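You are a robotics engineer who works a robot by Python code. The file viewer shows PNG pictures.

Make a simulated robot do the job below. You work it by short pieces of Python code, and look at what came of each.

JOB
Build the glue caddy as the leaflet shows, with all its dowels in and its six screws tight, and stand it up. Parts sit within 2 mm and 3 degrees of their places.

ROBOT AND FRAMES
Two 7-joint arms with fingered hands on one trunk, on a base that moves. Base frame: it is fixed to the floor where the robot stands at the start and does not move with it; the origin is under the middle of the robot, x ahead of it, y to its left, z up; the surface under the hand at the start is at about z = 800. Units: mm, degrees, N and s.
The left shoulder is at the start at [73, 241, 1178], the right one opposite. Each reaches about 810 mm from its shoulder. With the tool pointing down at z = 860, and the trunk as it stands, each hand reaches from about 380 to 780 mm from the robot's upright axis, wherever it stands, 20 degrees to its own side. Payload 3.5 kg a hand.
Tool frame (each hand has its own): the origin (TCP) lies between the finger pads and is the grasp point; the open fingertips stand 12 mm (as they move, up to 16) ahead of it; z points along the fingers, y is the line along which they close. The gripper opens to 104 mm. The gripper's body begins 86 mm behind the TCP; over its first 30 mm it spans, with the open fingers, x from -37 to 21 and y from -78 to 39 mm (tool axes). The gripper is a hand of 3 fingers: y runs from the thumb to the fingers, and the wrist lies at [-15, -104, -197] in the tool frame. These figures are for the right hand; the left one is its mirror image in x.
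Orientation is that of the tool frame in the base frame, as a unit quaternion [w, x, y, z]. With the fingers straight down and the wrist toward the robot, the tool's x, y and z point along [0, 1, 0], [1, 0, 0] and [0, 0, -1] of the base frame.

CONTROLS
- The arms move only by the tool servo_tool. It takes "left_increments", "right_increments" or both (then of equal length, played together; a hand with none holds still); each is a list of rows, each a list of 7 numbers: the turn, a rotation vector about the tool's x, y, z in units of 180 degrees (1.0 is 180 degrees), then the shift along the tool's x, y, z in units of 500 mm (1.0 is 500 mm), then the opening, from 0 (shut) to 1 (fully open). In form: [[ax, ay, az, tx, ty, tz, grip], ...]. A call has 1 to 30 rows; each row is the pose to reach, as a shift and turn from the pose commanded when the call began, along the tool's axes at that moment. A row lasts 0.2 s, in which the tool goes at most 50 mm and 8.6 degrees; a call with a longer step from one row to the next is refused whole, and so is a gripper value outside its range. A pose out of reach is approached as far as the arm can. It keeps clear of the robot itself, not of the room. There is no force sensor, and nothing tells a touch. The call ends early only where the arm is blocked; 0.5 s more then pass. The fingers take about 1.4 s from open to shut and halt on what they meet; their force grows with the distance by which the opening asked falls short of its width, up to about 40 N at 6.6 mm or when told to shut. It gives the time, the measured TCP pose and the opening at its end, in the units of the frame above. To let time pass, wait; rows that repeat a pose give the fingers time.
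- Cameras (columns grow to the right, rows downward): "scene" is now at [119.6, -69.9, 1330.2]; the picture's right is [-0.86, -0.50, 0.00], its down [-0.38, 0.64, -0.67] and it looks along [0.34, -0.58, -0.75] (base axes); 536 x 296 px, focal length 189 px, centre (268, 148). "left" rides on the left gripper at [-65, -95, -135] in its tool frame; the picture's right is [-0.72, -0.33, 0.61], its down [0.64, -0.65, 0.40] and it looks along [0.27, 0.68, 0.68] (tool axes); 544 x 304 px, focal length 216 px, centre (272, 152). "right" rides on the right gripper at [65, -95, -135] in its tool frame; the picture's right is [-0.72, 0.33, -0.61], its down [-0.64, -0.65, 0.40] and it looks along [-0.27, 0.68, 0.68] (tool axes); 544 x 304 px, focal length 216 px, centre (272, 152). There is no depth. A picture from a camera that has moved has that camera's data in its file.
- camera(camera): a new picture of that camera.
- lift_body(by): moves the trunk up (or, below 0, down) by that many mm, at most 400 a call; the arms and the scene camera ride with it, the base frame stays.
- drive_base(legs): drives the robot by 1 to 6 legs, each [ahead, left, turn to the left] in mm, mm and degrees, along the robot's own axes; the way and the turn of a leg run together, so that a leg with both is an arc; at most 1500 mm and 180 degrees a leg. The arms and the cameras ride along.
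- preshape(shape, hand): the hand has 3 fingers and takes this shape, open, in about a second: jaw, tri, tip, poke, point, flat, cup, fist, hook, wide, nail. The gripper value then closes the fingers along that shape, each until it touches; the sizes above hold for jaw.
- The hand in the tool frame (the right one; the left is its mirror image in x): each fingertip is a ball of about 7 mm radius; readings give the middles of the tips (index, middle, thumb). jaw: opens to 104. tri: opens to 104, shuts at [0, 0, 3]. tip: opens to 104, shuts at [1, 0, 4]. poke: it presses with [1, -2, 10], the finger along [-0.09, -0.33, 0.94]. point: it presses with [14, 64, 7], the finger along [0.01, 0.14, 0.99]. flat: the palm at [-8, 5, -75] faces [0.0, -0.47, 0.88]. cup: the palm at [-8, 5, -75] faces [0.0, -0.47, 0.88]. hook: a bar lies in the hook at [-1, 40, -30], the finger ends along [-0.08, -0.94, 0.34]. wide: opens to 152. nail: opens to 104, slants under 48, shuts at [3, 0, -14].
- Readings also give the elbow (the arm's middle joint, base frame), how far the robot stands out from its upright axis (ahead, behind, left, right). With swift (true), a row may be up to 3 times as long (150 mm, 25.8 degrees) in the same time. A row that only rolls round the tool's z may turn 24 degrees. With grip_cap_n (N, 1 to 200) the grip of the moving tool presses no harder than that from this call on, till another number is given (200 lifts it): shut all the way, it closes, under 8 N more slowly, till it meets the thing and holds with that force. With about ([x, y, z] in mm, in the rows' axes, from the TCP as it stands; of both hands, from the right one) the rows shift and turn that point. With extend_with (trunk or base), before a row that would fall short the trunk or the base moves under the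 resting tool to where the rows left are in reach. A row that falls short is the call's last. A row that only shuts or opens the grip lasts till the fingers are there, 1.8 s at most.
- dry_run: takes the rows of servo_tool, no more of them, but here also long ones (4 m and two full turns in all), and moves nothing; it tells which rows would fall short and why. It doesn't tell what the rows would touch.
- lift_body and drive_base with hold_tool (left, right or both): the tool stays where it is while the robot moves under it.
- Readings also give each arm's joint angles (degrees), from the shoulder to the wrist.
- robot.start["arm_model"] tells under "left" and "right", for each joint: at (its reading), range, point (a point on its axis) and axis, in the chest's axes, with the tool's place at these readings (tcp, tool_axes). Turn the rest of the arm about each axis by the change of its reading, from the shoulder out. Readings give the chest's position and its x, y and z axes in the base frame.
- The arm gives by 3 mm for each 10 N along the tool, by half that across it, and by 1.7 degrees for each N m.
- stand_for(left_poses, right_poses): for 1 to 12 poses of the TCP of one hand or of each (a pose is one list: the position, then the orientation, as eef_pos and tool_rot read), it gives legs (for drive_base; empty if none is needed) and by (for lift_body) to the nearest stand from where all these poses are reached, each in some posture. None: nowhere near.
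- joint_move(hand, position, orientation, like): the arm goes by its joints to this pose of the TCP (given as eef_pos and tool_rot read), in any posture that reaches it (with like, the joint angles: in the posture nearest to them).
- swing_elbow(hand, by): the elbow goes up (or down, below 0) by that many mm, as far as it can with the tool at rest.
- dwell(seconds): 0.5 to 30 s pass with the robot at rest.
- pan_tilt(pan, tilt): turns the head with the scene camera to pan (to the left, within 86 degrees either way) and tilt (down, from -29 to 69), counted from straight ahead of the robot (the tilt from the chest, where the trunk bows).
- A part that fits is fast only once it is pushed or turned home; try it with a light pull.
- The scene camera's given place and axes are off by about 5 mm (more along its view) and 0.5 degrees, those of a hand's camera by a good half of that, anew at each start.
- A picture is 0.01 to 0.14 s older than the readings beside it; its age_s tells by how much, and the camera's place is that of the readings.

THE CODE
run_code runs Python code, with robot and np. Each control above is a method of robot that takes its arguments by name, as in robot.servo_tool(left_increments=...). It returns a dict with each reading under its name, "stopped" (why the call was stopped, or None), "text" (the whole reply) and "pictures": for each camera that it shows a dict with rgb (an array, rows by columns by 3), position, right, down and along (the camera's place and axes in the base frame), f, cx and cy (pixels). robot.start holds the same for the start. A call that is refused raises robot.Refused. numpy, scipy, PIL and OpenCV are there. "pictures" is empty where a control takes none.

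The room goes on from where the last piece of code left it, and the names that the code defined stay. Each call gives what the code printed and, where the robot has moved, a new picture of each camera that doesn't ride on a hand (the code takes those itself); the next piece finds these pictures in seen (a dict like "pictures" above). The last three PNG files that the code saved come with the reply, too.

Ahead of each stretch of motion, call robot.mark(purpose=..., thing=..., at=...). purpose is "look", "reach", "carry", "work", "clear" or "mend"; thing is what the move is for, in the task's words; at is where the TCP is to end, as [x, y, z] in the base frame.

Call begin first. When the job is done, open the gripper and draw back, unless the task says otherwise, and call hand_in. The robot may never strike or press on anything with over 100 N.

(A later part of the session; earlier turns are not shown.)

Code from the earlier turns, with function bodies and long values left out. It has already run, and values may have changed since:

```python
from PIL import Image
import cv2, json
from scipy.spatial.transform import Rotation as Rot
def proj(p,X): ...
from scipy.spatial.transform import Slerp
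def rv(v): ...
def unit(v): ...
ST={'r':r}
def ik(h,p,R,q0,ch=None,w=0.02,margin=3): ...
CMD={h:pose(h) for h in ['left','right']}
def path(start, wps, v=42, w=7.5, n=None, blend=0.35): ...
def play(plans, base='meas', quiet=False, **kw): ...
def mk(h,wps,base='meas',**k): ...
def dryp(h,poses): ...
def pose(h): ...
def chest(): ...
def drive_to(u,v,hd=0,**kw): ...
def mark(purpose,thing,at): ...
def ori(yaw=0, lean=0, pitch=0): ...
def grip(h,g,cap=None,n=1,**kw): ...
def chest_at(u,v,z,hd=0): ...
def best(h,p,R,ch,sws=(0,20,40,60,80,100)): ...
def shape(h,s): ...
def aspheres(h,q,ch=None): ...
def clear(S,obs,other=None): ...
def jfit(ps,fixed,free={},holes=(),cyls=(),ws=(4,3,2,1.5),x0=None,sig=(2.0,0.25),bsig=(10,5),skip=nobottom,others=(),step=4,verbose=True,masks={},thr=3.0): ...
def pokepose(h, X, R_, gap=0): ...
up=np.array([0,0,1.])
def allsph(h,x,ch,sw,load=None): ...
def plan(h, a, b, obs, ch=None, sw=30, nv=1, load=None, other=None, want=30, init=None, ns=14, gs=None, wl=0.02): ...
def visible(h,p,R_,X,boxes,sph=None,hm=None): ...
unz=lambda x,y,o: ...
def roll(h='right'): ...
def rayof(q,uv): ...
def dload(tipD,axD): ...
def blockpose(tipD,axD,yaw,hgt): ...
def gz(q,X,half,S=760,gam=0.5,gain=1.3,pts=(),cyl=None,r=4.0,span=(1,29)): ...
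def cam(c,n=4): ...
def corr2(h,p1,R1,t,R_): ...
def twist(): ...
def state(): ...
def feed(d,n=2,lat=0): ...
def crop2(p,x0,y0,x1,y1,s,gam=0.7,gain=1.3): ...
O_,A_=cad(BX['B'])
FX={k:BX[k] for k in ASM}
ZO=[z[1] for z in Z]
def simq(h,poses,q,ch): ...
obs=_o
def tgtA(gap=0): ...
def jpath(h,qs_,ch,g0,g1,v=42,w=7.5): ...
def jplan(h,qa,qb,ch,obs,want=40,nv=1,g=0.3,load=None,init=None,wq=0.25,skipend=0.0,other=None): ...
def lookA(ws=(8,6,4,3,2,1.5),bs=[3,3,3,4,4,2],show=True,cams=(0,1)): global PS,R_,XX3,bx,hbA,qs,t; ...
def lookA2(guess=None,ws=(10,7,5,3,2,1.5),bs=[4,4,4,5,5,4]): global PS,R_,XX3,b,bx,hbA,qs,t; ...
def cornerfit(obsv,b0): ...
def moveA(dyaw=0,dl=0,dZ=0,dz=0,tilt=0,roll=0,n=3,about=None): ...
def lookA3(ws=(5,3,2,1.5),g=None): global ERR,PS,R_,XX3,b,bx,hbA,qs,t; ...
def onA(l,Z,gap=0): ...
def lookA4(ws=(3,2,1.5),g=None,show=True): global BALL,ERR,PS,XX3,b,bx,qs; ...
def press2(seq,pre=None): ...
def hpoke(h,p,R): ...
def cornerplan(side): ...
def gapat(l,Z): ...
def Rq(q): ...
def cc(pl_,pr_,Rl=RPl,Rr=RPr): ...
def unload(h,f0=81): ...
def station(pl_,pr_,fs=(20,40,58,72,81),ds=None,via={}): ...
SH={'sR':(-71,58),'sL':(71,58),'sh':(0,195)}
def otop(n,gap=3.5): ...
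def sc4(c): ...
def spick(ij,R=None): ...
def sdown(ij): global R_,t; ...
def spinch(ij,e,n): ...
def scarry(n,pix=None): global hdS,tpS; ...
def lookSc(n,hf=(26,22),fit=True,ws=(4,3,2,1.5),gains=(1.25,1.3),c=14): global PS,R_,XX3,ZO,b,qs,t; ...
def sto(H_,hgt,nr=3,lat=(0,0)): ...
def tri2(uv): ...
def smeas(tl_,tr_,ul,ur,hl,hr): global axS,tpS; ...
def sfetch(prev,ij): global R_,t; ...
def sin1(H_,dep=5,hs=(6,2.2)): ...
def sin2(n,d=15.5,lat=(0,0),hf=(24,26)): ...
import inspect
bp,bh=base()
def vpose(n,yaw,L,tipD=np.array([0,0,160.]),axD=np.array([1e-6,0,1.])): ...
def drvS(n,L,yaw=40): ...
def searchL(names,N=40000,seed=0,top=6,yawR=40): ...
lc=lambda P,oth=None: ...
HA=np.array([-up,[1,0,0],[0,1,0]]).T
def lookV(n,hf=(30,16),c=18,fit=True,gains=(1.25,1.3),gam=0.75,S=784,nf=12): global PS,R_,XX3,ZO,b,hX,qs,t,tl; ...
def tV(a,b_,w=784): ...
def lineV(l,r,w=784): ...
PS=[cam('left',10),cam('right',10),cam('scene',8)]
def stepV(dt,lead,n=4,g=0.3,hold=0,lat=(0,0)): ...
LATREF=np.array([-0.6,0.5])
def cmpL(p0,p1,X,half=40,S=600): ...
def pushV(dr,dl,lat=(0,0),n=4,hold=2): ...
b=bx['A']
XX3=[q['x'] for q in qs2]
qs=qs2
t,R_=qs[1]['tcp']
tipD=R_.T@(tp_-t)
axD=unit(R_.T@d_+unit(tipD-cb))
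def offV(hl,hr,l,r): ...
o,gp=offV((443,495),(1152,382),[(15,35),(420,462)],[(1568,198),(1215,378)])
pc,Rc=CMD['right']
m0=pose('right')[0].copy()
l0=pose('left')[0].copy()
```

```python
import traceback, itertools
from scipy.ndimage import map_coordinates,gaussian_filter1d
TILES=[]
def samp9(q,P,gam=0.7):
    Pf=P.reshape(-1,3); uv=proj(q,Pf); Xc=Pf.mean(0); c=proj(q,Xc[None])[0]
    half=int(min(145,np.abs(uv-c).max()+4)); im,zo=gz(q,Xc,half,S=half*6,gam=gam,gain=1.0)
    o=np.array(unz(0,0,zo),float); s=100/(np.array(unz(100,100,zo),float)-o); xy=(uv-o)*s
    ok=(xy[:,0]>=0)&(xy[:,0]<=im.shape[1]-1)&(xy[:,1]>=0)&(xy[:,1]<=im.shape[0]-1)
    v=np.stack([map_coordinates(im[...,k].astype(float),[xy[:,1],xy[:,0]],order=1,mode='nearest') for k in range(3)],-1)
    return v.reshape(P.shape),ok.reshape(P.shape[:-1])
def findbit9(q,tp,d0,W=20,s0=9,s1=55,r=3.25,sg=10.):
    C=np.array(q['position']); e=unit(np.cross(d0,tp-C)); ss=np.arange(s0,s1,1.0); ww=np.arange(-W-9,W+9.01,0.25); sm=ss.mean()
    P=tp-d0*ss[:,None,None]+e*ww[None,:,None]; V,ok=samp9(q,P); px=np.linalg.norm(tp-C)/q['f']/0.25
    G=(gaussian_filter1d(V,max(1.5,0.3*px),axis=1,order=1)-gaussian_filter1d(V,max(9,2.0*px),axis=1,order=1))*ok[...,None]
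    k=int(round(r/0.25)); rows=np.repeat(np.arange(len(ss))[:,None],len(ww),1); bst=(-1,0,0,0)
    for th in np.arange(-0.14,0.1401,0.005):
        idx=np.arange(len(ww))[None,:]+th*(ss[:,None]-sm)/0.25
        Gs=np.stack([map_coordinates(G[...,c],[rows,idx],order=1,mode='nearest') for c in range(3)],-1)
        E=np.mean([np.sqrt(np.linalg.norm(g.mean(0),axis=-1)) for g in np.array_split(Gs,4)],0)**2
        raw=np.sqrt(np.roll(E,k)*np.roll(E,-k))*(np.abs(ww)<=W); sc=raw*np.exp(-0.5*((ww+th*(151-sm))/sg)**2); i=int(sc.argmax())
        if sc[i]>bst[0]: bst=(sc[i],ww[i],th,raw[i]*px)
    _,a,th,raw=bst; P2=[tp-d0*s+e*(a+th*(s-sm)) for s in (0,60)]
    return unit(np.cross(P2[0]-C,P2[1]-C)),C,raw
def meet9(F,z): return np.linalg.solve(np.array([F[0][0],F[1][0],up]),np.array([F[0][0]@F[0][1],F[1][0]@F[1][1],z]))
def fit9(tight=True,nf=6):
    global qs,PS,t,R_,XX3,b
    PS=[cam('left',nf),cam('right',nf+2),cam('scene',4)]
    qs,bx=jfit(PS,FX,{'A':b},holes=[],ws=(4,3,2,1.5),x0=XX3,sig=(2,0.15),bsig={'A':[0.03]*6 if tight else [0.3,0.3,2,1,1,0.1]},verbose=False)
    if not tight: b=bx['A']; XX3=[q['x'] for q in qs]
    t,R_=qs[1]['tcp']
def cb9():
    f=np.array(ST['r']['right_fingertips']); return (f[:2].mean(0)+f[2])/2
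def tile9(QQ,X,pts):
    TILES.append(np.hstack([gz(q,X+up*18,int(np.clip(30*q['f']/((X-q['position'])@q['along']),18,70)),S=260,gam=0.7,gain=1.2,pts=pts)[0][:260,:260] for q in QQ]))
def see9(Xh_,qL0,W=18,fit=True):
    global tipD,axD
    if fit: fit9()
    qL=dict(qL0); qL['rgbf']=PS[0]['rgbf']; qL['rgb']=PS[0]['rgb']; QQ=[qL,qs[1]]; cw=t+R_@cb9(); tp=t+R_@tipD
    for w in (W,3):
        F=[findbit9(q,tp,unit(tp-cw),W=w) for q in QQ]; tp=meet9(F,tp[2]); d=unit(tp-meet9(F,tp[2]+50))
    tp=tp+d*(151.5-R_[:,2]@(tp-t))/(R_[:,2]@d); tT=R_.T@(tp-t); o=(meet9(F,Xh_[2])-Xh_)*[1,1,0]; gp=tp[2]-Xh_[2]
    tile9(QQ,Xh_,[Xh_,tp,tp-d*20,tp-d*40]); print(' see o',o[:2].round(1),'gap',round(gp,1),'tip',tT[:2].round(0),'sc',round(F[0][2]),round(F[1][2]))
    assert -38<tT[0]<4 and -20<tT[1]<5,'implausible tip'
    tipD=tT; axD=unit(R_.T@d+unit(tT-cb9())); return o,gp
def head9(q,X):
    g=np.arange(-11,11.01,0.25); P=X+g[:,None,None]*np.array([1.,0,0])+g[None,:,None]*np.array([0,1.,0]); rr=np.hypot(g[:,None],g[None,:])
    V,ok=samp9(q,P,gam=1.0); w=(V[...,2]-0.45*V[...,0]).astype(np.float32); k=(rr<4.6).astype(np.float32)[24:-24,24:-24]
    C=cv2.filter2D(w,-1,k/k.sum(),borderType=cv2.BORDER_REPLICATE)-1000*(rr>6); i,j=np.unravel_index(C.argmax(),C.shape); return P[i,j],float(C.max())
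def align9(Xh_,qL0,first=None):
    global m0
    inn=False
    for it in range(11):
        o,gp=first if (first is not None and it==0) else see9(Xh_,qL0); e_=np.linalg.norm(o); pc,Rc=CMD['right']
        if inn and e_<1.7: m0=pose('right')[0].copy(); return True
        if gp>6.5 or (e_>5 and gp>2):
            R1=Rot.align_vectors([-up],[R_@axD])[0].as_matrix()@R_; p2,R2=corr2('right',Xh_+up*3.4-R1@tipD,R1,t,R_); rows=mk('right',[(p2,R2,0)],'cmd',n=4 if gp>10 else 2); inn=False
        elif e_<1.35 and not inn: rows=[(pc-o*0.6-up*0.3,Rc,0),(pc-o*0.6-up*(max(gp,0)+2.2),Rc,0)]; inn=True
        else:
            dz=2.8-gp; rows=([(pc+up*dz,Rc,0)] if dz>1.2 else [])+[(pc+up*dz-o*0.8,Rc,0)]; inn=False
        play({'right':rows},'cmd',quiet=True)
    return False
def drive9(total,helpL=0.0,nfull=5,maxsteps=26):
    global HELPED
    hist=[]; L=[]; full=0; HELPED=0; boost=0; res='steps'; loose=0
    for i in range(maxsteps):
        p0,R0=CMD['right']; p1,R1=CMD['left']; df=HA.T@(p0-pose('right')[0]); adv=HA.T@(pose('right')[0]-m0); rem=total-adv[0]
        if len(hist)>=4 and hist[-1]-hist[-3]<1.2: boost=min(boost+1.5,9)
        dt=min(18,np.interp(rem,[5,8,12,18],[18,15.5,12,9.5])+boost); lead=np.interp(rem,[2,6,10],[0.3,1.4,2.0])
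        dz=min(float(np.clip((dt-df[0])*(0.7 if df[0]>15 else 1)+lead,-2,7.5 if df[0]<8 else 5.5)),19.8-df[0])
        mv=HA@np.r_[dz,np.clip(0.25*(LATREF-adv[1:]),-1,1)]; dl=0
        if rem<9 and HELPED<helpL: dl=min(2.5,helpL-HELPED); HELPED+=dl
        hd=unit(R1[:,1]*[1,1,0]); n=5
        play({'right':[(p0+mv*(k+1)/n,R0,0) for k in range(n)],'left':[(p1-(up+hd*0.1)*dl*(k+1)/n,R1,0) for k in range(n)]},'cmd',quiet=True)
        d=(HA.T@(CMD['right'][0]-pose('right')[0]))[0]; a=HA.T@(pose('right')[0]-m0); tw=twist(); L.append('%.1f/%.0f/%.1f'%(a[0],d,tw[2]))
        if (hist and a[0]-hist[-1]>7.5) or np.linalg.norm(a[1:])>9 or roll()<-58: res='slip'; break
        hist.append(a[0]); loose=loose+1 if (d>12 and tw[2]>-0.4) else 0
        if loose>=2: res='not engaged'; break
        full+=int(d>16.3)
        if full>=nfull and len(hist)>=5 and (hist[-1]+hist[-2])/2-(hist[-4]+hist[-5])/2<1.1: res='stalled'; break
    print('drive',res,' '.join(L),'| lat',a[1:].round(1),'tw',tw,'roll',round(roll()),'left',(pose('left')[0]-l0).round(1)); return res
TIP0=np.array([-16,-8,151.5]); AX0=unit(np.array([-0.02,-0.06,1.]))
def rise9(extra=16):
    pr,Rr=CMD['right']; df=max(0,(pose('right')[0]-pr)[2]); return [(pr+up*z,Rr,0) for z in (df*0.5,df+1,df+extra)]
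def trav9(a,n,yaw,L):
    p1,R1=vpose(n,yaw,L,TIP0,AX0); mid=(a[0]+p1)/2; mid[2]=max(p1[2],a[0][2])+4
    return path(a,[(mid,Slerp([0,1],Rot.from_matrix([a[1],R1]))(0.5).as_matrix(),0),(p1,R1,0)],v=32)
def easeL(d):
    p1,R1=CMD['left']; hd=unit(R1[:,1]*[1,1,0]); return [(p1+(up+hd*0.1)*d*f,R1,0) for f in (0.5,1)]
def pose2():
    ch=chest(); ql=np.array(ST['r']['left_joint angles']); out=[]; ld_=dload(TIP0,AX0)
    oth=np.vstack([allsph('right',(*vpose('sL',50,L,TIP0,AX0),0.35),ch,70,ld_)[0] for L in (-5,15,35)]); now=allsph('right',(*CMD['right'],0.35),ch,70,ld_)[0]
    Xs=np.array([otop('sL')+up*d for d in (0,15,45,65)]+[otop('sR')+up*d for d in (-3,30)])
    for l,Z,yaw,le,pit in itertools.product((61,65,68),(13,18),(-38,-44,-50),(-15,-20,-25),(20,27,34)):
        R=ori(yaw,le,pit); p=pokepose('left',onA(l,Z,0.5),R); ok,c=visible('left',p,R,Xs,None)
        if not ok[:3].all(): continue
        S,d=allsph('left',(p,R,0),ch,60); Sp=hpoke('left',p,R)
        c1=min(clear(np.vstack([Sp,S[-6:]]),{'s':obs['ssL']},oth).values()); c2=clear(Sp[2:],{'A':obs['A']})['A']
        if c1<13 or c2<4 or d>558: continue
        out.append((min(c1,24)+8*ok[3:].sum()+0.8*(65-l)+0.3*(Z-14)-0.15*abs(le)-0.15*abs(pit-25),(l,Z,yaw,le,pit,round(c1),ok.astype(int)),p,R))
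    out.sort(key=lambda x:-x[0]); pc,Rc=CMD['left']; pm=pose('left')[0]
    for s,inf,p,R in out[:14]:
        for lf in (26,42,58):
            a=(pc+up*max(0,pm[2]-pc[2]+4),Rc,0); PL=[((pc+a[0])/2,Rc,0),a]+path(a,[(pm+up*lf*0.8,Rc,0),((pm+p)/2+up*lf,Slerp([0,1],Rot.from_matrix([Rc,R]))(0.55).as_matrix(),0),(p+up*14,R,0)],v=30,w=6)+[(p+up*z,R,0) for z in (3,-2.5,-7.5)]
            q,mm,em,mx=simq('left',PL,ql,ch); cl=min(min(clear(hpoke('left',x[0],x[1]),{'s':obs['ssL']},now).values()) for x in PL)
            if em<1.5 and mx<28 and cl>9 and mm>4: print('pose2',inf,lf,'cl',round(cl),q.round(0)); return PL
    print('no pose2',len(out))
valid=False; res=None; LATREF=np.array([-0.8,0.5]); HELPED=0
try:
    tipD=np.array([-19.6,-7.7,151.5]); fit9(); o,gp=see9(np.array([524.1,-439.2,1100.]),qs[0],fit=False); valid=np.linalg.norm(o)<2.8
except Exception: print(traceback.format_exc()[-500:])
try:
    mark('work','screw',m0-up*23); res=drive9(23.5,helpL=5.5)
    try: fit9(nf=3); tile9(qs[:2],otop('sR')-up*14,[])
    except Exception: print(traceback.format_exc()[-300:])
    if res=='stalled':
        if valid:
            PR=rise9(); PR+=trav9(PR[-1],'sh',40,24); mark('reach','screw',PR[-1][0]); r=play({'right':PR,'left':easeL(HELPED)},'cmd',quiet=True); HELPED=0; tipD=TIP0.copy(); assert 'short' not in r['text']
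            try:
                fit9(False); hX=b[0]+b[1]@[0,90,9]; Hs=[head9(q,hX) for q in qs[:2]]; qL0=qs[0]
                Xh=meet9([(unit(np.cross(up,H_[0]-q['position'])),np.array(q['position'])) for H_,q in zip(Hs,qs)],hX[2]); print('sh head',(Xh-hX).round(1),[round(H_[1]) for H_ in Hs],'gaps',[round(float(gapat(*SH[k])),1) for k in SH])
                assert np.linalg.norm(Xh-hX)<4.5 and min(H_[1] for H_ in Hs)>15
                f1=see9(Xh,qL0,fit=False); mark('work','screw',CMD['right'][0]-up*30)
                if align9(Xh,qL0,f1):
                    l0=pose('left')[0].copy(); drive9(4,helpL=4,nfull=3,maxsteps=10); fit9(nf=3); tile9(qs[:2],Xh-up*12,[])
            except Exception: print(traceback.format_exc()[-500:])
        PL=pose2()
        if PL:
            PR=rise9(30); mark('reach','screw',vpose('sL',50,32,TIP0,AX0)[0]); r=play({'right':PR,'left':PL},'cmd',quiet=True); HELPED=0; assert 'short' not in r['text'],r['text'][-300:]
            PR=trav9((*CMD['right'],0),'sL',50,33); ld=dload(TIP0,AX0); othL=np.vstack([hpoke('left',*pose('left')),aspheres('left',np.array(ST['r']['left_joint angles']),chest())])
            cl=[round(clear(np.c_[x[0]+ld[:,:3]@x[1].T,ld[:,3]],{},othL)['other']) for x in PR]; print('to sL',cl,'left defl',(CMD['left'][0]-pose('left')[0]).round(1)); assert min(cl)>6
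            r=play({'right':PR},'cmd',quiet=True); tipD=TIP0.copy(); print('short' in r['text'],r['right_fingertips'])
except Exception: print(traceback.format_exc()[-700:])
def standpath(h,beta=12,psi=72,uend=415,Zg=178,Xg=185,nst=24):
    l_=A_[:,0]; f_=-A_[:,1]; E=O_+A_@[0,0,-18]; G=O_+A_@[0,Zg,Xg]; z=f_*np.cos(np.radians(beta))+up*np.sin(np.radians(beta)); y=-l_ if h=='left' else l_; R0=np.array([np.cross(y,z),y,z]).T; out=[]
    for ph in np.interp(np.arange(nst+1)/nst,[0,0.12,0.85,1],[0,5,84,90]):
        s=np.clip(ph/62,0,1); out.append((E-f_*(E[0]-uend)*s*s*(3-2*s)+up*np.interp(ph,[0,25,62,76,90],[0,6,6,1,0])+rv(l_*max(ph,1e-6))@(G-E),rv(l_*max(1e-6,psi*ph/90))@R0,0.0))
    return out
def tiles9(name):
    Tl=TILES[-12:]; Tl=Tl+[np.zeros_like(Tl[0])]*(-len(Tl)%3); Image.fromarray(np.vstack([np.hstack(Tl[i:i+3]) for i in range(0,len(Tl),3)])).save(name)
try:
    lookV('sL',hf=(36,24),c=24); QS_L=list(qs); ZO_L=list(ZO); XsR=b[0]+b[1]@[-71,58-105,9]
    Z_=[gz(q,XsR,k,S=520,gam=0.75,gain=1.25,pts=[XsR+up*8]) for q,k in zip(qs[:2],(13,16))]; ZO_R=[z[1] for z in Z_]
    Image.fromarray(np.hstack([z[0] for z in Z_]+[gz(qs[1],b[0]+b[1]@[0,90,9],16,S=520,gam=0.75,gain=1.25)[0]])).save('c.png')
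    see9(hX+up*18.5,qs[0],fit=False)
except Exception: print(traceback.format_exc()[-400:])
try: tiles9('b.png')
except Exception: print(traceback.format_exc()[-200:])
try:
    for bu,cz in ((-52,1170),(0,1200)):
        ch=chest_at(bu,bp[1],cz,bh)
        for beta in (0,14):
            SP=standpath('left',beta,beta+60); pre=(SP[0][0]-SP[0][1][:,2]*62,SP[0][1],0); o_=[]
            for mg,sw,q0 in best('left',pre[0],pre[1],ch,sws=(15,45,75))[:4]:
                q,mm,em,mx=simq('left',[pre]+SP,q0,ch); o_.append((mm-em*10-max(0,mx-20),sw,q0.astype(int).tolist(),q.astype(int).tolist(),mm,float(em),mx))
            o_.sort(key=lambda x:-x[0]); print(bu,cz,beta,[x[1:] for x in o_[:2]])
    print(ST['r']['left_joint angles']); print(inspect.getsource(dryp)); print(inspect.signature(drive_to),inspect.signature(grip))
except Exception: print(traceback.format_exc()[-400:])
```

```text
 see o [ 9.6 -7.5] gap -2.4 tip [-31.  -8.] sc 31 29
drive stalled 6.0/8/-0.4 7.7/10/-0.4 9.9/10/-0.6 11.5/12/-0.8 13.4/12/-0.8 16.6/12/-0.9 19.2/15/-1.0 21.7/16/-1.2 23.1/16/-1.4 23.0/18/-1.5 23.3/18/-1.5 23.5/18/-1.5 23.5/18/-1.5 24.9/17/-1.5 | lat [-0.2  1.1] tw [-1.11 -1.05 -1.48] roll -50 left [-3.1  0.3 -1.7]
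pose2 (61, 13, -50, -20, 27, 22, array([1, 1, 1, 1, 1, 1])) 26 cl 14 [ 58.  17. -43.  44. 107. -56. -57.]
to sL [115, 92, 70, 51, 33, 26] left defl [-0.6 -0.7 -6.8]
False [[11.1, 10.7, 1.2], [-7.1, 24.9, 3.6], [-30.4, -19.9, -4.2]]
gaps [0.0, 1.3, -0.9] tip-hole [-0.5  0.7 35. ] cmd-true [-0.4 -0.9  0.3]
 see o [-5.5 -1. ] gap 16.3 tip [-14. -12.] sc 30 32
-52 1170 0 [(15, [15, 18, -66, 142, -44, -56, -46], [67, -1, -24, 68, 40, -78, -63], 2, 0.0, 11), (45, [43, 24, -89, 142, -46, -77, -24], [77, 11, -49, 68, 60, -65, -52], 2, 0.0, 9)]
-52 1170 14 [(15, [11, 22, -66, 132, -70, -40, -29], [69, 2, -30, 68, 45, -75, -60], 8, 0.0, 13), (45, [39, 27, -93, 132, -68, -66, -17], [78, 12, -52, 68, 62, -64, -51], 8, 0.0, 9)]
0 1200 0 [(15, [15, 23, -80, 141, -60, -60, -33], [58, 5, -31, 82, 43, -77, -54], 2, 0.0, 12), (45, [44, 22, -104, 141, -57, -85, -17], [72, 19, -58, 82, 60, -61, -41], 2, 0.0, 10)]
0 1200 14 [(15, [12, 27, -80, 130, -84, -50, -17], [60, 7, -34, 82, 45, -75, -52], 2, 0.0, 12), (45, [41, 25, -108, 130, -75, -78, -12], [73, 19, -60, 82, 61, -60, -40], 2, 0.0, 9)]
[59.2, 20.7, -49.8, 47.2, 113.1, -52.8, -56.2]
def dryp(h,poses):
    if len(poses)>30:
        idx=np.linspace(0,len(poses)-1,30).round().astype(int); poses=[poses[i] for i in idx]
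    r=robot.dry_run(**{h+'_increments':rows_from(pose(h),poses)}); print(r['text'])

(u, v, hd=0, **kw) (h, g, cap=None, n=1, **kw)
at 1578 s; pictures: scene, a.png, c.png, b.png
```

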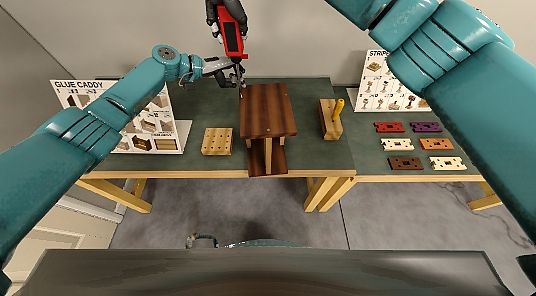

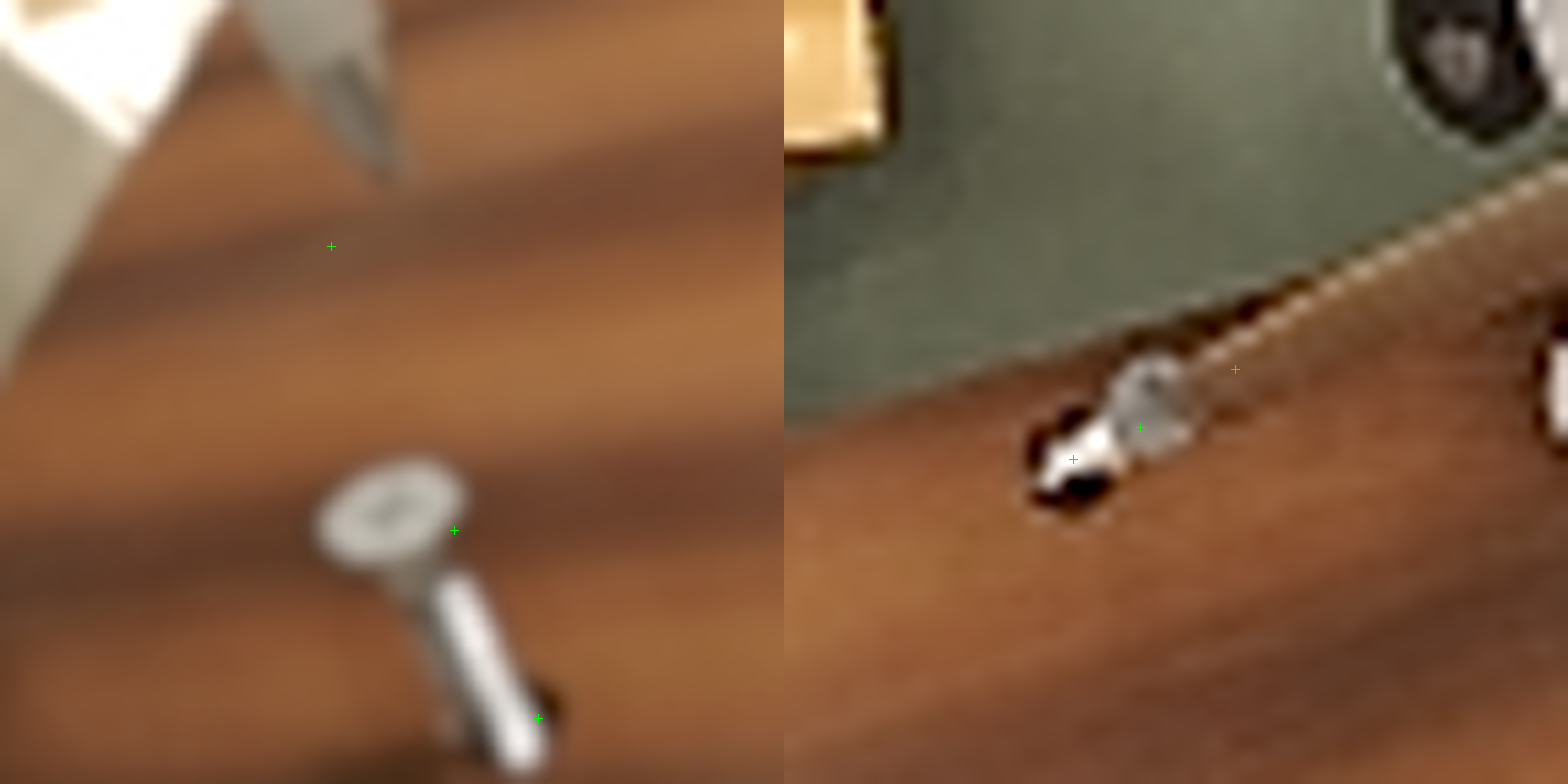

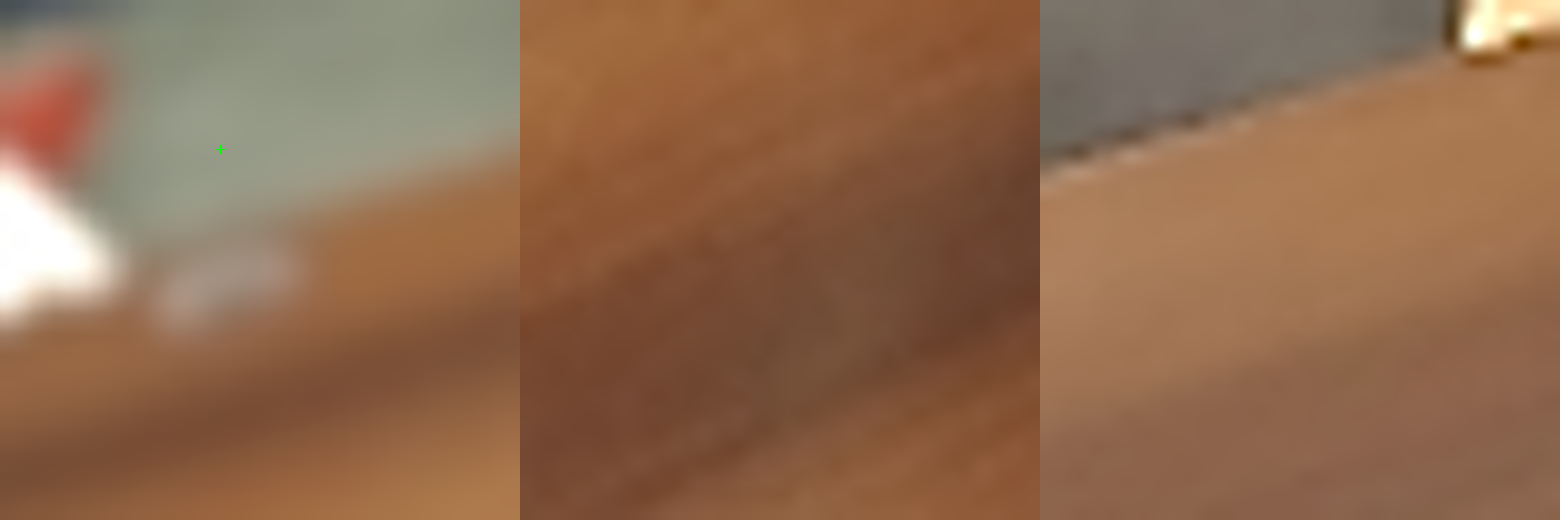

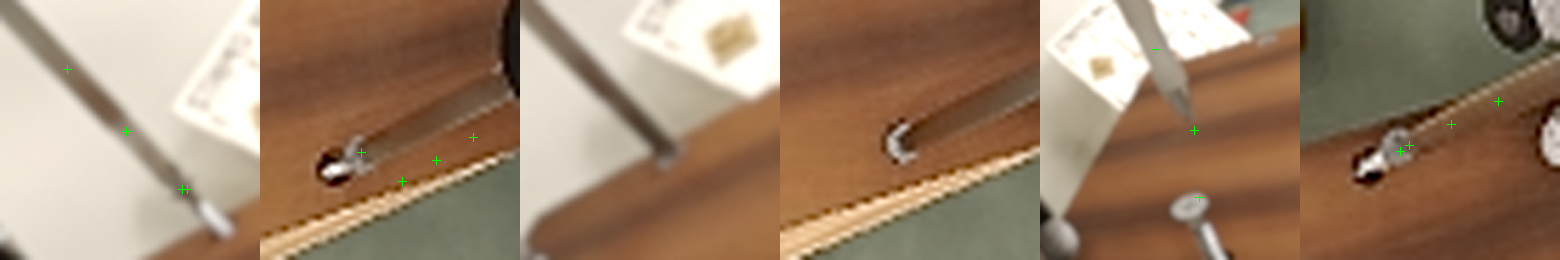

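```python
TILES=[]
def feat10(p,x0,y0,x1,y1,k=6):
    im=np.asarray(p['rgbf'],np.float32)[y0:y1,x0:x1]; m=np.clip((im[...,0]/(im[...,1]+8)-3.0)/1.5,0,1)*np.clip((im[...,0]-40)/40,0,1)
    return cv2.GaussianBlur(cv2.resize(m.astype(np.float32),None,fx=k,fy=k,interpolation=cv2.INTER_LINEAR),(0,0),3)
def calib10(tp):
    global TIPC,NOSE,CB0,BIAS,tipD,axD
    TIPC=R_.T@(tp-t); CB0=cb9(); pN=TIPC-unit(TIPC-CB0)*88; uv=proj(qs[1],(t+R_@pN)[None])[0]; x,y=int(uv[0])-5,min(int(uv[1]),262)
    NOSE=(feat10(PS[1],x-24,y-24,x+24,y+24),x,y,pN); C=np.array(qs[1]['position']); d=unit(tp-(t+R_@CB0)); e=unit(np.cross(d,tp-C))
    F=findbit9(qs[1],tp,d,W=3); BIAS=float(F[0]@(C-tp)/(F[0]@e)); tipD=TIPC.copy(); axD=unit(TIPC-CB0); print('calib',TIPC.round(1),'nose',x,y,'red',round(float(NOSE[0].mean()),2),'bias',round(BIAS,1))
def nose10():
    Tm,x,y,pN=NOSE; m=16; big=feat10(PS[1],x-24-m,y-24-m,x+24+m,y+24+m); Rm=cv2.matchTemplate(big,Tm,cv2.TM_SQDIFF); j,i=np.unravel_index(Rm.argmin(),Rm.shape); sh=np.array([i,j])/6.-m
    q=qs[1]; C=np.array(q['position']); P0=t+R_@pN; uv=proj(q,P0[None])[0]; Pp=[]
    for u_ in (uv,uv+sh): d=rayof(q,(u_[0],u_[1])); Pp.append(C+d*(R_[:,2]@(P0-C))/(R_[:,2]@d))
    return R_.T@(Pp[1]-Pp[0])
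def rplane10():
    q=qs[1]; C=np.array(q['position']); sw=1.96*nose10()-0.7*(cb9()-CB0)*[1,1,0]; cw=t+R_@cb9(); tp=t+R_@(TIPC+sw); d=unit(tp-cw); e=unit(np.cross(d,tp-C))
    if np.linalg.norm(sw)>2.5:
        F=findbit9(q,tp,d,W=3); tp=tp+e*0.5*float(np.clip(F[0]@(C-tp)/(F[0]@e)-BIAS,-3,3))
    return tp,cw,(unit(np.cross(tp-C,cw-C)),C,0),sw
def see9(Xh_,qL0,W=9,fit=True):
    global tipD,axD
    if fit: fit9()
    qL=dict(qL0); qL['rgbf']=PS[0]['rgbf']; qL['rgb']=PS[0]['rgb']; tp,cw,FR,sw=rplane10()
    for w in (W,2.5):
        FL=findbit9(qL,tp,unit(tp-cw),W=w); tp=meet9([FL,FR],tp[2])
    d=unit(tp-cw); tp=tp+d*(TIPC[2]-R_[:,2]@(tp-t))/(R_[:,2]@d); tT=R_.T@(tp-t); o=(meet9([FL,FR],Xh_[2])-Xh_)*[1,1,0]; gp=tp[2]-Xh_[2]
    tile9([qL,qs[1]],Xh_-up*8,[Xh_,tp,tp-d*20,tp-d*40]); print(' see o',o[:2].round(1),'gap',round(gp,1),'tip',tT[:2].round(0),'sw',sw[:2].round(1),round(FL[2]))
    assert -40<tT[0]<6 and -24<tT[1]<6,'implausible tip'
    tipD=tT; axD=unit(tT-cb9()); return o,gp
def drive9(total,helpL=0.0,nfull=4,maxsteps=26):
    global HELPED,ADV
    hist=[]; L=[]; full=0; HELPED=0; boost=0; res='steps'; loose=0
    for i in range(maxsteps):
        p0,R0=CMD['right']; p1,R1=CMD['left']; df=HA.T@(p0-pose('right')[0]); adv=HA.T@(pose('right')[0]-m0); rem=total-adv[0]
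        if len(hist)>=5 and hist[-1]-hist[-3]<1.2: boost=min(boost+1.5,9)
        dt=min(17.6,np.interp(rem,[5,8,12,18],[17.6,15.5,12,9.5])+boost); lead=np.interp(rem,[2,6,10],[0.3,1.4,2.0])
        dz=min(float(np.clip((dt-df[0])*(0.7 if df[0]>15 else 1)+lead,-2,7.5 if df[0]<8 else 5.5)),19.3-df[0])
        mv=HA@np.r_[dz,np.clip(0.25*(LATREF-adv[1:]),-1,1)]; dl=0
        if rem<9 and HELPED<helpL: dl=min(2.5,helpL-HELPED); HELPED+=dl
        hd=unit(R1[:,1]*[1,1,0]); n=5
        play({'right':[(p0+mv*(k+1)/n,R0,0) for k in range(n)],'left':[(p1-(up+hd*0.1)*dl*(k+1)/n,R1,0) for k in range(n)]},'cmd',quiet=True)
        d=(HA.T@(CMD['right'][0]-pose('right')[0]))[0]; a=HA.T@(pose('right')[0]-m0); tw=twist(); L.append('%.1f/%.0f/%.1f'%(a[0],d,tw[2])); ADV=a[0]
        if i==0 and total>10 and d<1.5 and a[0]>6: res='missed'; break
        if (hist and a[0]-hist[-1]>7.5) or np.linalg.norm(a[1:])>9 or roll()<-62: res='slip'; break
        hist.append(a[0]); loose=loose+1 if (d>12 and tw[2]>-0.4) else 0
        if loose>=2 or (total>10 and i==4 and a[0]<5): res='not engaged'; break
        full+=int(d>15.8)
        if full>=nfull and len(hist)>=5 and (hist[-1]+hist[-2])/2-(hist[-4]+hist[-5])/2<1.1+(1.2 if total<10 else 0): res='stalled'; break
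    print('drive',res,' '.join(L),'| lat',a[1:].round(1),'tw',tw,'roll',round(roll()),'left',(pose('left')[0]-l0).round(1)); return res
def screw10(Xh_,qL0,total,helpL=0,offs=(0,1.4,-1.4),first=None,**k):
    global l0,HELPED
    for j,of in enumerate(offs):
        e=unit(np.cross(-up,Xh_-np.array(qs[1]['position']))); mark('work' if j==0 else 'mend','screw',Xh_+up*(150-total))
        if not align9(Xh_+e*of,qL0,first if j==0 else None): return 'no align'
        l0=pose('left')[0].copy(); res=drive9(total,helpL=helpL,**k)
        if res in('stalled','steps'): return res
        pc,Rc=CMD['right']; dz=m0[2]+7-pc[2]; play({'right':[(pc+up*dz*f,Rc,0) for f in (1/3,2/3,1)],'left':easeL(HELPED)},'cmd',quiet=True); HELPED=0
        if res=='slip': return res
    return res
def leftfull(name):
    Image.fromarray(np.hstack([crop2(PS[0],0,0,544,304,2,0.7,1.1),crop2(PS[1],160,100,360,304,3,0.7,1.2)[:608]])).save(name)
at='sL'; res=None
try:
    qs=list(QS_L); ZO=list(ZO_L); t,R_=qs[1]['tcp']; qL0=qs[0]
    Xh=tV((391,513),(1152,403)); print('head-hole',(Xh-tV((505,722),(1072,462))).round(1),(Xh-hX).round(1))
    tp_,d_=lineV([(312,0),(398,190)],[(1540,233),(1200,392)]); calib10(tp_); assert 147<TIPC[2]<157 and 0.1<NOSE[0].mean()<0.9
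    f1=see9(Xh,qL0,fit=False); man=(tp_+d_*(Xh[2]-tp_[2])/d_[2]-Xh)*[1,1,0]; print('manual',man.round(1)); assert np.linalg.norm(f1[0]-man)<2.5
    res=screw10(Xh,qL0,23.5,helpL=2,first=f1); print(res)
    if res=='stalled':
        try: fit9(nf=3); tile9(qs[:2],otop('sL')-up*14,[])
        except Exception: pass
        PR=rise9(); PR+=trav9(PR[-1],'sR',50,22); mark('reach','screw',PR[-1][0]); r=play({'right':PR,'left':easeL(HELPED)},'cmd',quiet=True); HELPED=0; tipD=TIP0.copy(); at='sR'; obs.pop('ssL',None); obs.pop('ssR',None); print('short' in r['text'],r['right_fingertips'])
except Exception: print(traceback.format_exc()[-700:])
try:
    lookV(at,hf=(22,22) if at=='sR' else (36,24),c=18 if at=='sR' else 24,nf=16); QS_L=list(qs); ZO_L=list(ZO); leftfull('c.png')
    print('pred tip',(R_.T@(rplane10()[0]-t)).round(1),'head9',(head9(qs[1],hX)[0]-hX).round(1),'left defl',(CMD['left'][0]-pose('left')[0]).round(1))
except Exception: print(traceback.format_exc()[-400:])
try: tiles9('b.png')
except Exception: print(traceback.format_exc()[-200:])
try:
    for bu,cz in ((-52,1170),(-52,1240),(-85,1170),(-10,1280)):
        ch=chest_at(bu,bp[1],cz,bh); print(bu,cz,'block d',[round(allsph('right',(*blockpose(TIP0,AX0,y_,h_),0.3),ch,60)[1]) for y_ in (20,35) for h_ in (25,-64)])
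        for beta in (14,24):
            SP=standpath('left',beta,beta+58); pre=(SP[0][0]-SP[0][1][:,2]*62,SP[0][1],0); o_=[]
            for mg,sw,q0 in best('left',pre[0],pre[1],ch,sws=(25,55))[:3]:
                q,mm,em,mx=simq('left',[pre]+SP,q0,ch); o_.append((mm-em*10-max(0,mx-20),sw,q0.astype(int).tolist(),q.astype(int).tolist(),mm,float(em),mx))
            o_.sort(key=lambda x:-x[0]); print('  ',beta,[x[1:] for x in o_[:1]],[round(allsph('left',x,ch,40)[1]) for x in (pre,SP[6],SP[12],SP[18],SP[-1])])
    print(ST['r']['left_joint angles'],[k for k in ST['r'] if 'stand' in k or 'out' in k])
except Exception: print(traceback.format_exc()[-400:])
```

```text
head-hole [ 0.2  1.6 17.4] [ 1.3  1.7 17.1]
dir [-0.02  0.   -1.  ] tip-hole [-4.8 -0.8 36.8] tool [-13.6 -11.8 149.5] [ 0.   -0.07  1.  ]
calib [-13.6 -11.8 149.5] nose 230 221 red 0.18 bias -0.1
 see o [-6.1 -2.3] gap 19.8 tip [-14. -11.] sw [0. 0.] 32
manual [-6.5 -2.4  0. ]
 see o [-1.3  1.1] gap 3.8 tip [-14. -12.] sw [0. 0.] 28
 see o [0.  0.4] gap 2.8 tip [-14. -12.] sw [0. 0.] 27
 see o [0.3 0.7] gap -0.6 tip [-14. -12.] sw [0. 0.] 25
drive stalled 4.2/5/-0.2 5.8/10/-0.3 6.7/11/-0.6 9.5/9/-0.6 12.7/10/-0.8 14.8/13/-0.8 18.2/13/-0.9 20.5/16/-1.1 22.5/16/-1.1 22.5/17/-1.4 23.7/17/-1.4 24.0/17/-1.5 24.2/18/-1.5 23.6/19/-1.5 | lat [-0.3  1.7] tw [-1.19 -0.79 -1.53] roll -52 left [-1.2 -1.2 -2.9]
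stalled
False [[2.0, 14.3, 2.0], [-10.8, 22.9, 4.1], [-34.3, -21.1, -6.6]]
gaps [0.2, -0.1, -0.0] tip-hole [ 1.1  1.5 25.6] cmd-true [-0.9 -0.8 -0.3]
pred tip [-15.1 -10.8 149.5] head9 [ 0.8 -0.2  0. ] left defl [ 0.2 -1.7 -4.4]
-52 1170 block d [557, 553, 577, 573]
   14 [(25, [20, 25, -75, 132, -70, -49, -25], [70, 6, -37, 70, 49, -71, -56], 8, 0.0, 12)] [289, 273, 295, 417, 507]
   24 [(25, [17, 26, -73, 124, -91, -43, -10], [71, 7, -38, 70, 50, -70, -56], 9, 0.0, 12)] [326, 283, 290, 412, 507]
-52 1240 block d [571, 578, 591, 598]
   14 [(25, [14, 25, -72, 118, -86, -43, -4], [69, 8, -50, 59, 59, -55, -60], 16, 0.0, 11)] [351, 318, 320, 438, 532]
   24 [(25, [12, 23, -70, 107, -109, -42, 12], [68, 8, -49, 59, 58, -56, -61], 17, 0.0, 17)] [390, 332, 318, 434, 532]
-85 1170 block d [589, 586, 609, 605]
   14 [(25, [19, 23, -67, 129, -65, -42, -26], [76, 3, -38, 55, 53, -66, -63], 14, 0.0, 11)] [303, 299, 324, 448, 539]
   24 [(25, [16, 23, -65, 120, -90, -36, -8], [77, 4, -41, 55, 55, -65, -62], 15, 0.0, 12)] [339, 308, 319, 443, 539]
-10 1280 block d [541, 555, 561, 574]
   14 [(25, [14, 26, -81, 111, -95, -52, 5], [63, 14, -58, 69, 57, -50, -52], 14, 0.0, 11)] [375, 320, 305, 415, 510]
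   24 [(25, [12, 24, -79, 101, -113, -53, 17], [62, 13, -55, 69, 56, -51, -53], 15, 0.0, 13)] [415, 338, 306, 412, 510]
[58.8, 20.6, -49.8, 47.2, 112.9, -52.6, -56.3] ["left joints allow a turn about the tool's z of", "right joints allow a turn about the tool's z of", 'stands out']
at 1601 s; pictures: scene, a.png, c.png, b.png
```

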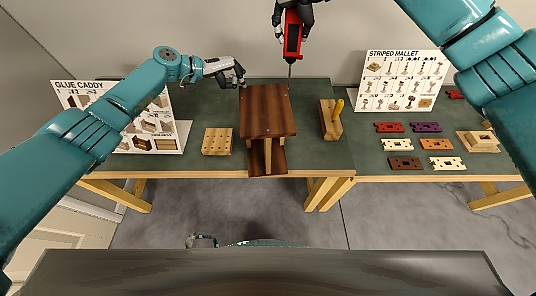

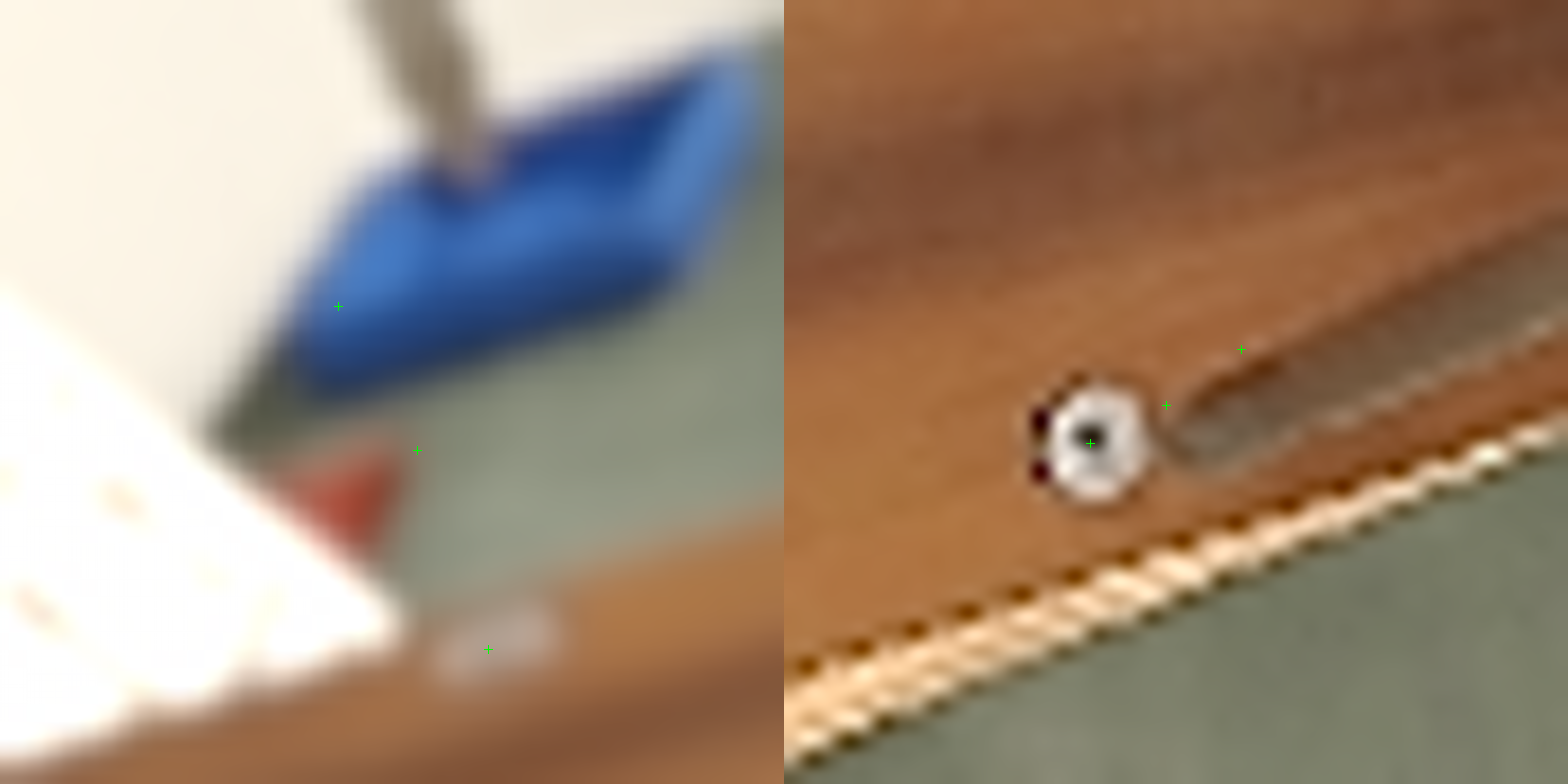

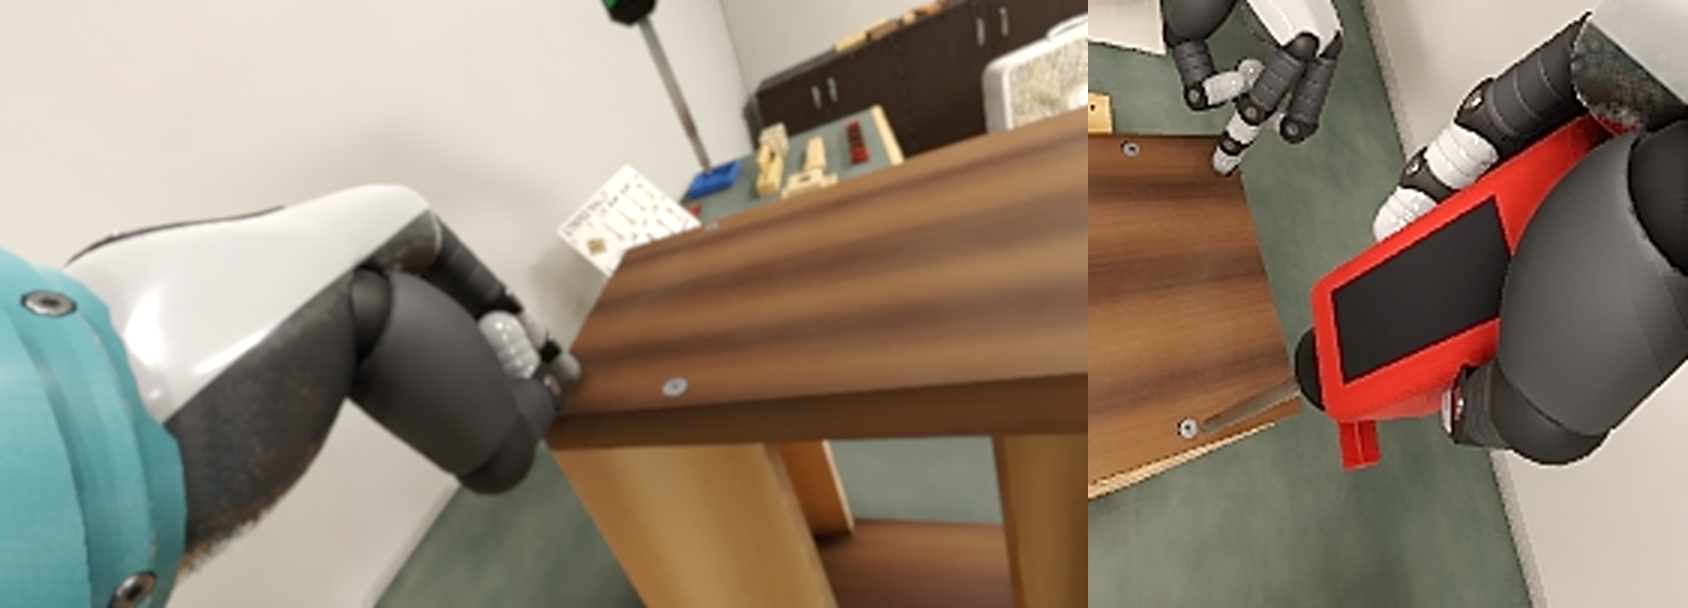

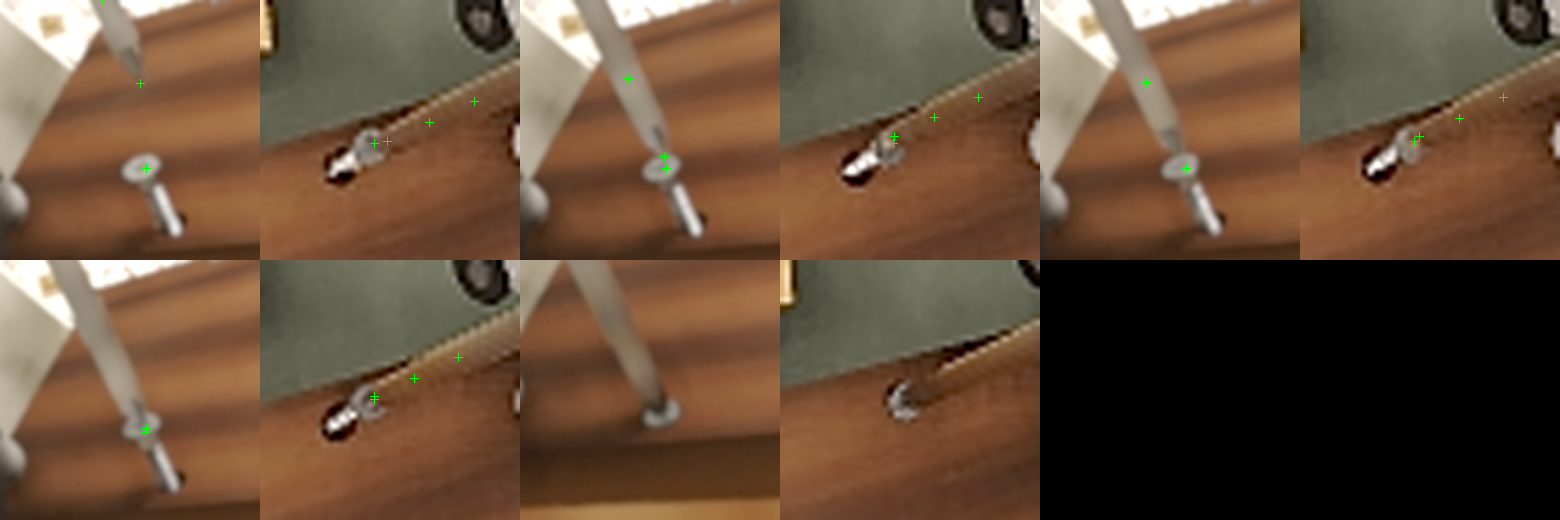

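```python
TILES=[]; at='sR'
def gripok():
    f=np.array(ST['r']['right_fingertips']); return np.linalg.norm((f[0]-f[1])[:2])<27.5 and roll()>-60
try:
    qs=list(QS_L); ZO=list(ZO_L); t,R_=qs[1]['tcp']; qL0=qs[0]
    Xh=tV((497,644),(1096,442)); print('head',(Xh-hX).round(1))
    tp_,d_=lineV([(402,0),(480,205)],[(1568,259),(1195,445)])
    zt=float(np.clip(R_[:,2]@(tp_-t),149,152)); tp_=tp_+d_*(zt-R_[:,2]@(tp_-t))/(R_[:,2]@d_); calib10(tp_)
    f1=see9(Xh,qL0,fit=False); man=(tp_+d_*(Xh[2]-tp_[2])/d_[2]-Xh)*[1,1,0]; print('manual',man.round(1)); assert np.linalg.norm(f1[0]-man)<3
    res=screw10(Xh,qL0,4,helpL=0,offs=(0,1.4),first=f1,nfull=3,maxsteps=8); print(res)
    try: fit9(nf=3); tile9(qs[:2],Xh-up*12,[])
    except Exception: pass
    if res in('stalled','steps') and gripok():
        RLp=ori(-51,0,30); pLp=pokepose('left',onA(-6,68,0.3),RLp); pc,Rc=CMD['left']; pm=pose('left')[0]; a=(pc+up*max(0,pm[2]-pc[2]+4),Rc,0)
        PL=[a]+path(a,[(pm+up*16,Rc,0),((pm+pLp)/2+up*24,Slerp([0,1],Rot.from_matrix([Rc,RLp]))(0.5).as_matrix(),0),(pLp+up*12,RLp,0)],v=30,w=6)+[(pLp+up*z,RLp,0) for z in (3,-2.5,-8)]
        TIP0=np.array([-16,-12,150.5]); AX0=unit(np.array([0.0,-0.075,1.])); ld=dload(TIP0,AX0)
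        PR=rise9(); PR+=trav9(PR[-1],'sh',40,22); n=max(len(PL),len(PR)); ex=lambda P:P+[P[-1]]*(n-len(P))
        cl=[round(clear(np.c_[y[0]+ld[:,:3]@y[1].T,ld[:,3]],{},hpoke('left',x[0],x[1]))['other']) for x,y in zip(ex(PL),ex(PR))]; sq=simq('left',PL,np.array(ST['r']['left_joint angles']),chest()); print(cl,sq); assert min(cl)>12 and sq[2]<1.5
        mark('reach','screw',PR[-1][0]); r=play({'right':PR,'left':PL},'cmd',quiet=True); tipD=TIP0.copy(); at='sh'; print('short' in r['text'],r['right_fingertips'],(CMD['left'][0]-pose('left')[0]).round(1))
except Exception: print(traceback.format_exc()[-700:])
try:
    lookV(at,hf=(22,22) if at=='sR' else (66,24),c=18 if at=='sR' else 20,nf=16); QS_L=list(qs); ZO_L=list(ZO); leftfull('c.png')
    print('head9',[(head9(q,hX)[0]-hX).round(1) for q in qs[:2]])
except Exception: print(traceback.format_exc()[-400:])
try: tiles9('b.png')
except Exception: print(traceback.format_exc()[-200:])
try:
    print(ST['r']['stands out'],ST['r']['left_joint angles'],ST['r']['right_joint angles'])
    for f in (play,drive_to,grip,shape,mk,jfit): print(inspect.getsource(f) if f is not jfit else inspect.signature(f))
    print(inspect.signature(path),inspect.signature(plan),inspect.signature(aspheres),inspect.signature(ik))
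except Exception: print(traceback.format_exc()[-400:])
```

```text
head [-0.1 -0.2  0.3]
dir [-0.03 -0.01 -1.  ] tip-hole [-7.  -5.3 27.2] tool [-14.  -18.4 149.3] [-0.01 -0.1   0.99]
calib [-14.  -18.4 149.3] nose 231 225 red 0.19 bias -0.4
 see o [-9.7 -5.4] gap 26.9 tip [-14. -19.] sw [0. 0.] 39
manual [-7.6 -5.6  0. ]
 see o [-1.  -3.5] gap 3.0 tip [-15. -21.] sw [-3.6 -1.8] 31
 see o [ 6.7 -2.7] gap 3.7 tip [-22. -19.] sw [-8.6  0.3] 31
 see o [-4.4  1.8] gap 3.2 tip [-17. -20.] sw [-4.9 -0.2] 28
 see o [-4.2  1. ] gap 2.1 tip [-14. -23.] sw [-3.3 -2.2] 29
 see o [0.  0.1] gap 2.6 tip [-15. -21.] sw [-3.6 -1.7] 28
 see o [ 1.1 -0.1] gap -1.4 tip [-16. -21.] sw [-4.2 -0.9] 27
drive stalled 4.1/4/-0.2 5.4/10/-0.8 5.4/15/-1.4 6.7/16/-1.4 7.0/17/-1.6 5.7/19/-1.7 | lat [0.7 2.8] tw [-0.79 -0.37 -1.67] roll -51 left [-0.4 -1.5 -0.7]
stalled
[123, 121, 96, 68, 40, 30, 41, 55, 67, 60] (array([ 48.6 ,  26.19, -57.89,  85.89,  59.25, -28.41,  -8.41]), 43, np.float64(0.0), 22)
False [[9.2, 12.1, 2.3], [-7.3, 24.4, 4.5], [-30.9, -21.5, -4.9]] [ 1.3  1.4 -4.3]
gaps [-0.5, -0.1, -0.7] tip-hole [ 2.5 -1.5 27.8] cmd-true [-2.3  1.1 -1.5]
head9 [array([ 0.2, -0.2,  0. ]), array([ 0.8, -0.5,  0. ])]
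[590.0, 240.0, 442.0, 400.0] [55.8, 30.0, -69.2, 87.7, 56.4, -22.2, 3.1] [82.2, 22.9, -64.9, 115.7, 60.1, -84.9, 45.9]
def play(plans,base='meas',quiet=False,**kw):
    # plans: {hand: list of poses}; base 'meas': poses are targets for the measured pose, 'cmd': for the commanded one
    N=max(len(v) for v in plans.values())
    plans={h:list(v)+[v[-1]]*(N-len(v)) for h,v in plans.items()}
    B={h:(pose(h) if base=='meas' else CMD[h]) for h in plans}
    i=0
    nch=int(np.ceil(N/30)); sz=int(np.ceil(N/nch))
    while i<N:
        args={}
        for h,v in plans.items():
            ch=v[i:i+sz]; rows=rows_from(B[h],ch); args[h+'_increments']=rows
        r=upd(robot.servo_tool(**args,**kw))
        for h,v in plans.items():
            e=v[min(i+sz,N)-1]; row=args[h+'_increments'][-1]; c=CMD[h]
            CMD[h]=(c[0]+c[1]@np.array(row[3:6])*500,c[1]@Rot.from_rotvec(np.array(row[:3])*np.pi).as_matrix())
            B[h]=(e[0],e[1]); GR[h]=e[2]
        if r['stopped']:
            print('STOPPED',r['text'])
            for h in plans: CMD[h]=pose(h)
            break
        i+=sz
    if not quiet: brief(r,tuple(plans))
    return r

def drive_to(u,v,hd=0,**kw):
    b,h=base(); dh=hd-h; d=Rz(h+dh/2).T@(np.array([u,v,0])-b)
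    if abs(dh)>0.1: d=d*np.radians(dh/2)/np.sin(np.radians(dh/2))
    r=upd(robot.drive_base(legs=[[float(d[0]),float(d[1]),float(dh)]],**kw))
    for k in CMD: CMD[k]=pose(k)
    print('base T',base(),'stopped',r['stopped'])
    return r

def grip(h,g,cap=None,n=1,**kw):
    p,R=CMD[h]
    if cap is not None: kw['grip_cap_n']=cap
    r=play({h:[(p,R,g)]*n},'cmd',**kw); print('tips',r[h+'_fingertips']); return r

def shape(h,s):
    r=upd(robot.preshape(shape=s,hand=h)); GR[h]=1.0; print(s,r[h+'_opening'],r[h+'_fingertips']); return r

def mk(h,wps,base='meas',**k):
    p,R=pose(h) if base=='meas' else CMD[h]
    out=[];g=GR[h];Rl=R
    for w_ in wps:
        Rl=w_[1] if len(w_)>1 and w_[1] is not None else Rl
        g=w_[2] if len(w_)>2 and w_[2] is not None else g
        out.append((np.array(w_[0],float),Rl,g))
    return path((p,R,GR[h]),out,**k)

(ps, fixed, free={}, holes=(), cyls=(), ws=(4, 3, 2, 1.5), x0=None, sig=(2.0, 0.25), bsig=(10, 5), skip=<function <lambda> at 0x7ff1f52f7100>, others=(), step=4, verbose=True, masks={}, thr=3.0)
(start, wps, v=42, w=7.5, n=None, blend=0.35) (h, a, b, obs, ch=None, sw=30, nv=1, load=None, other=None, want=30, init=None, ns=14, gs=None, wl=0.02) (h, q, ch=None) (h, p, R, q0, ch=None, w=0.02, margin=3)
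at 1617 s; pictures: scene, a.png, c.png, b.png
```

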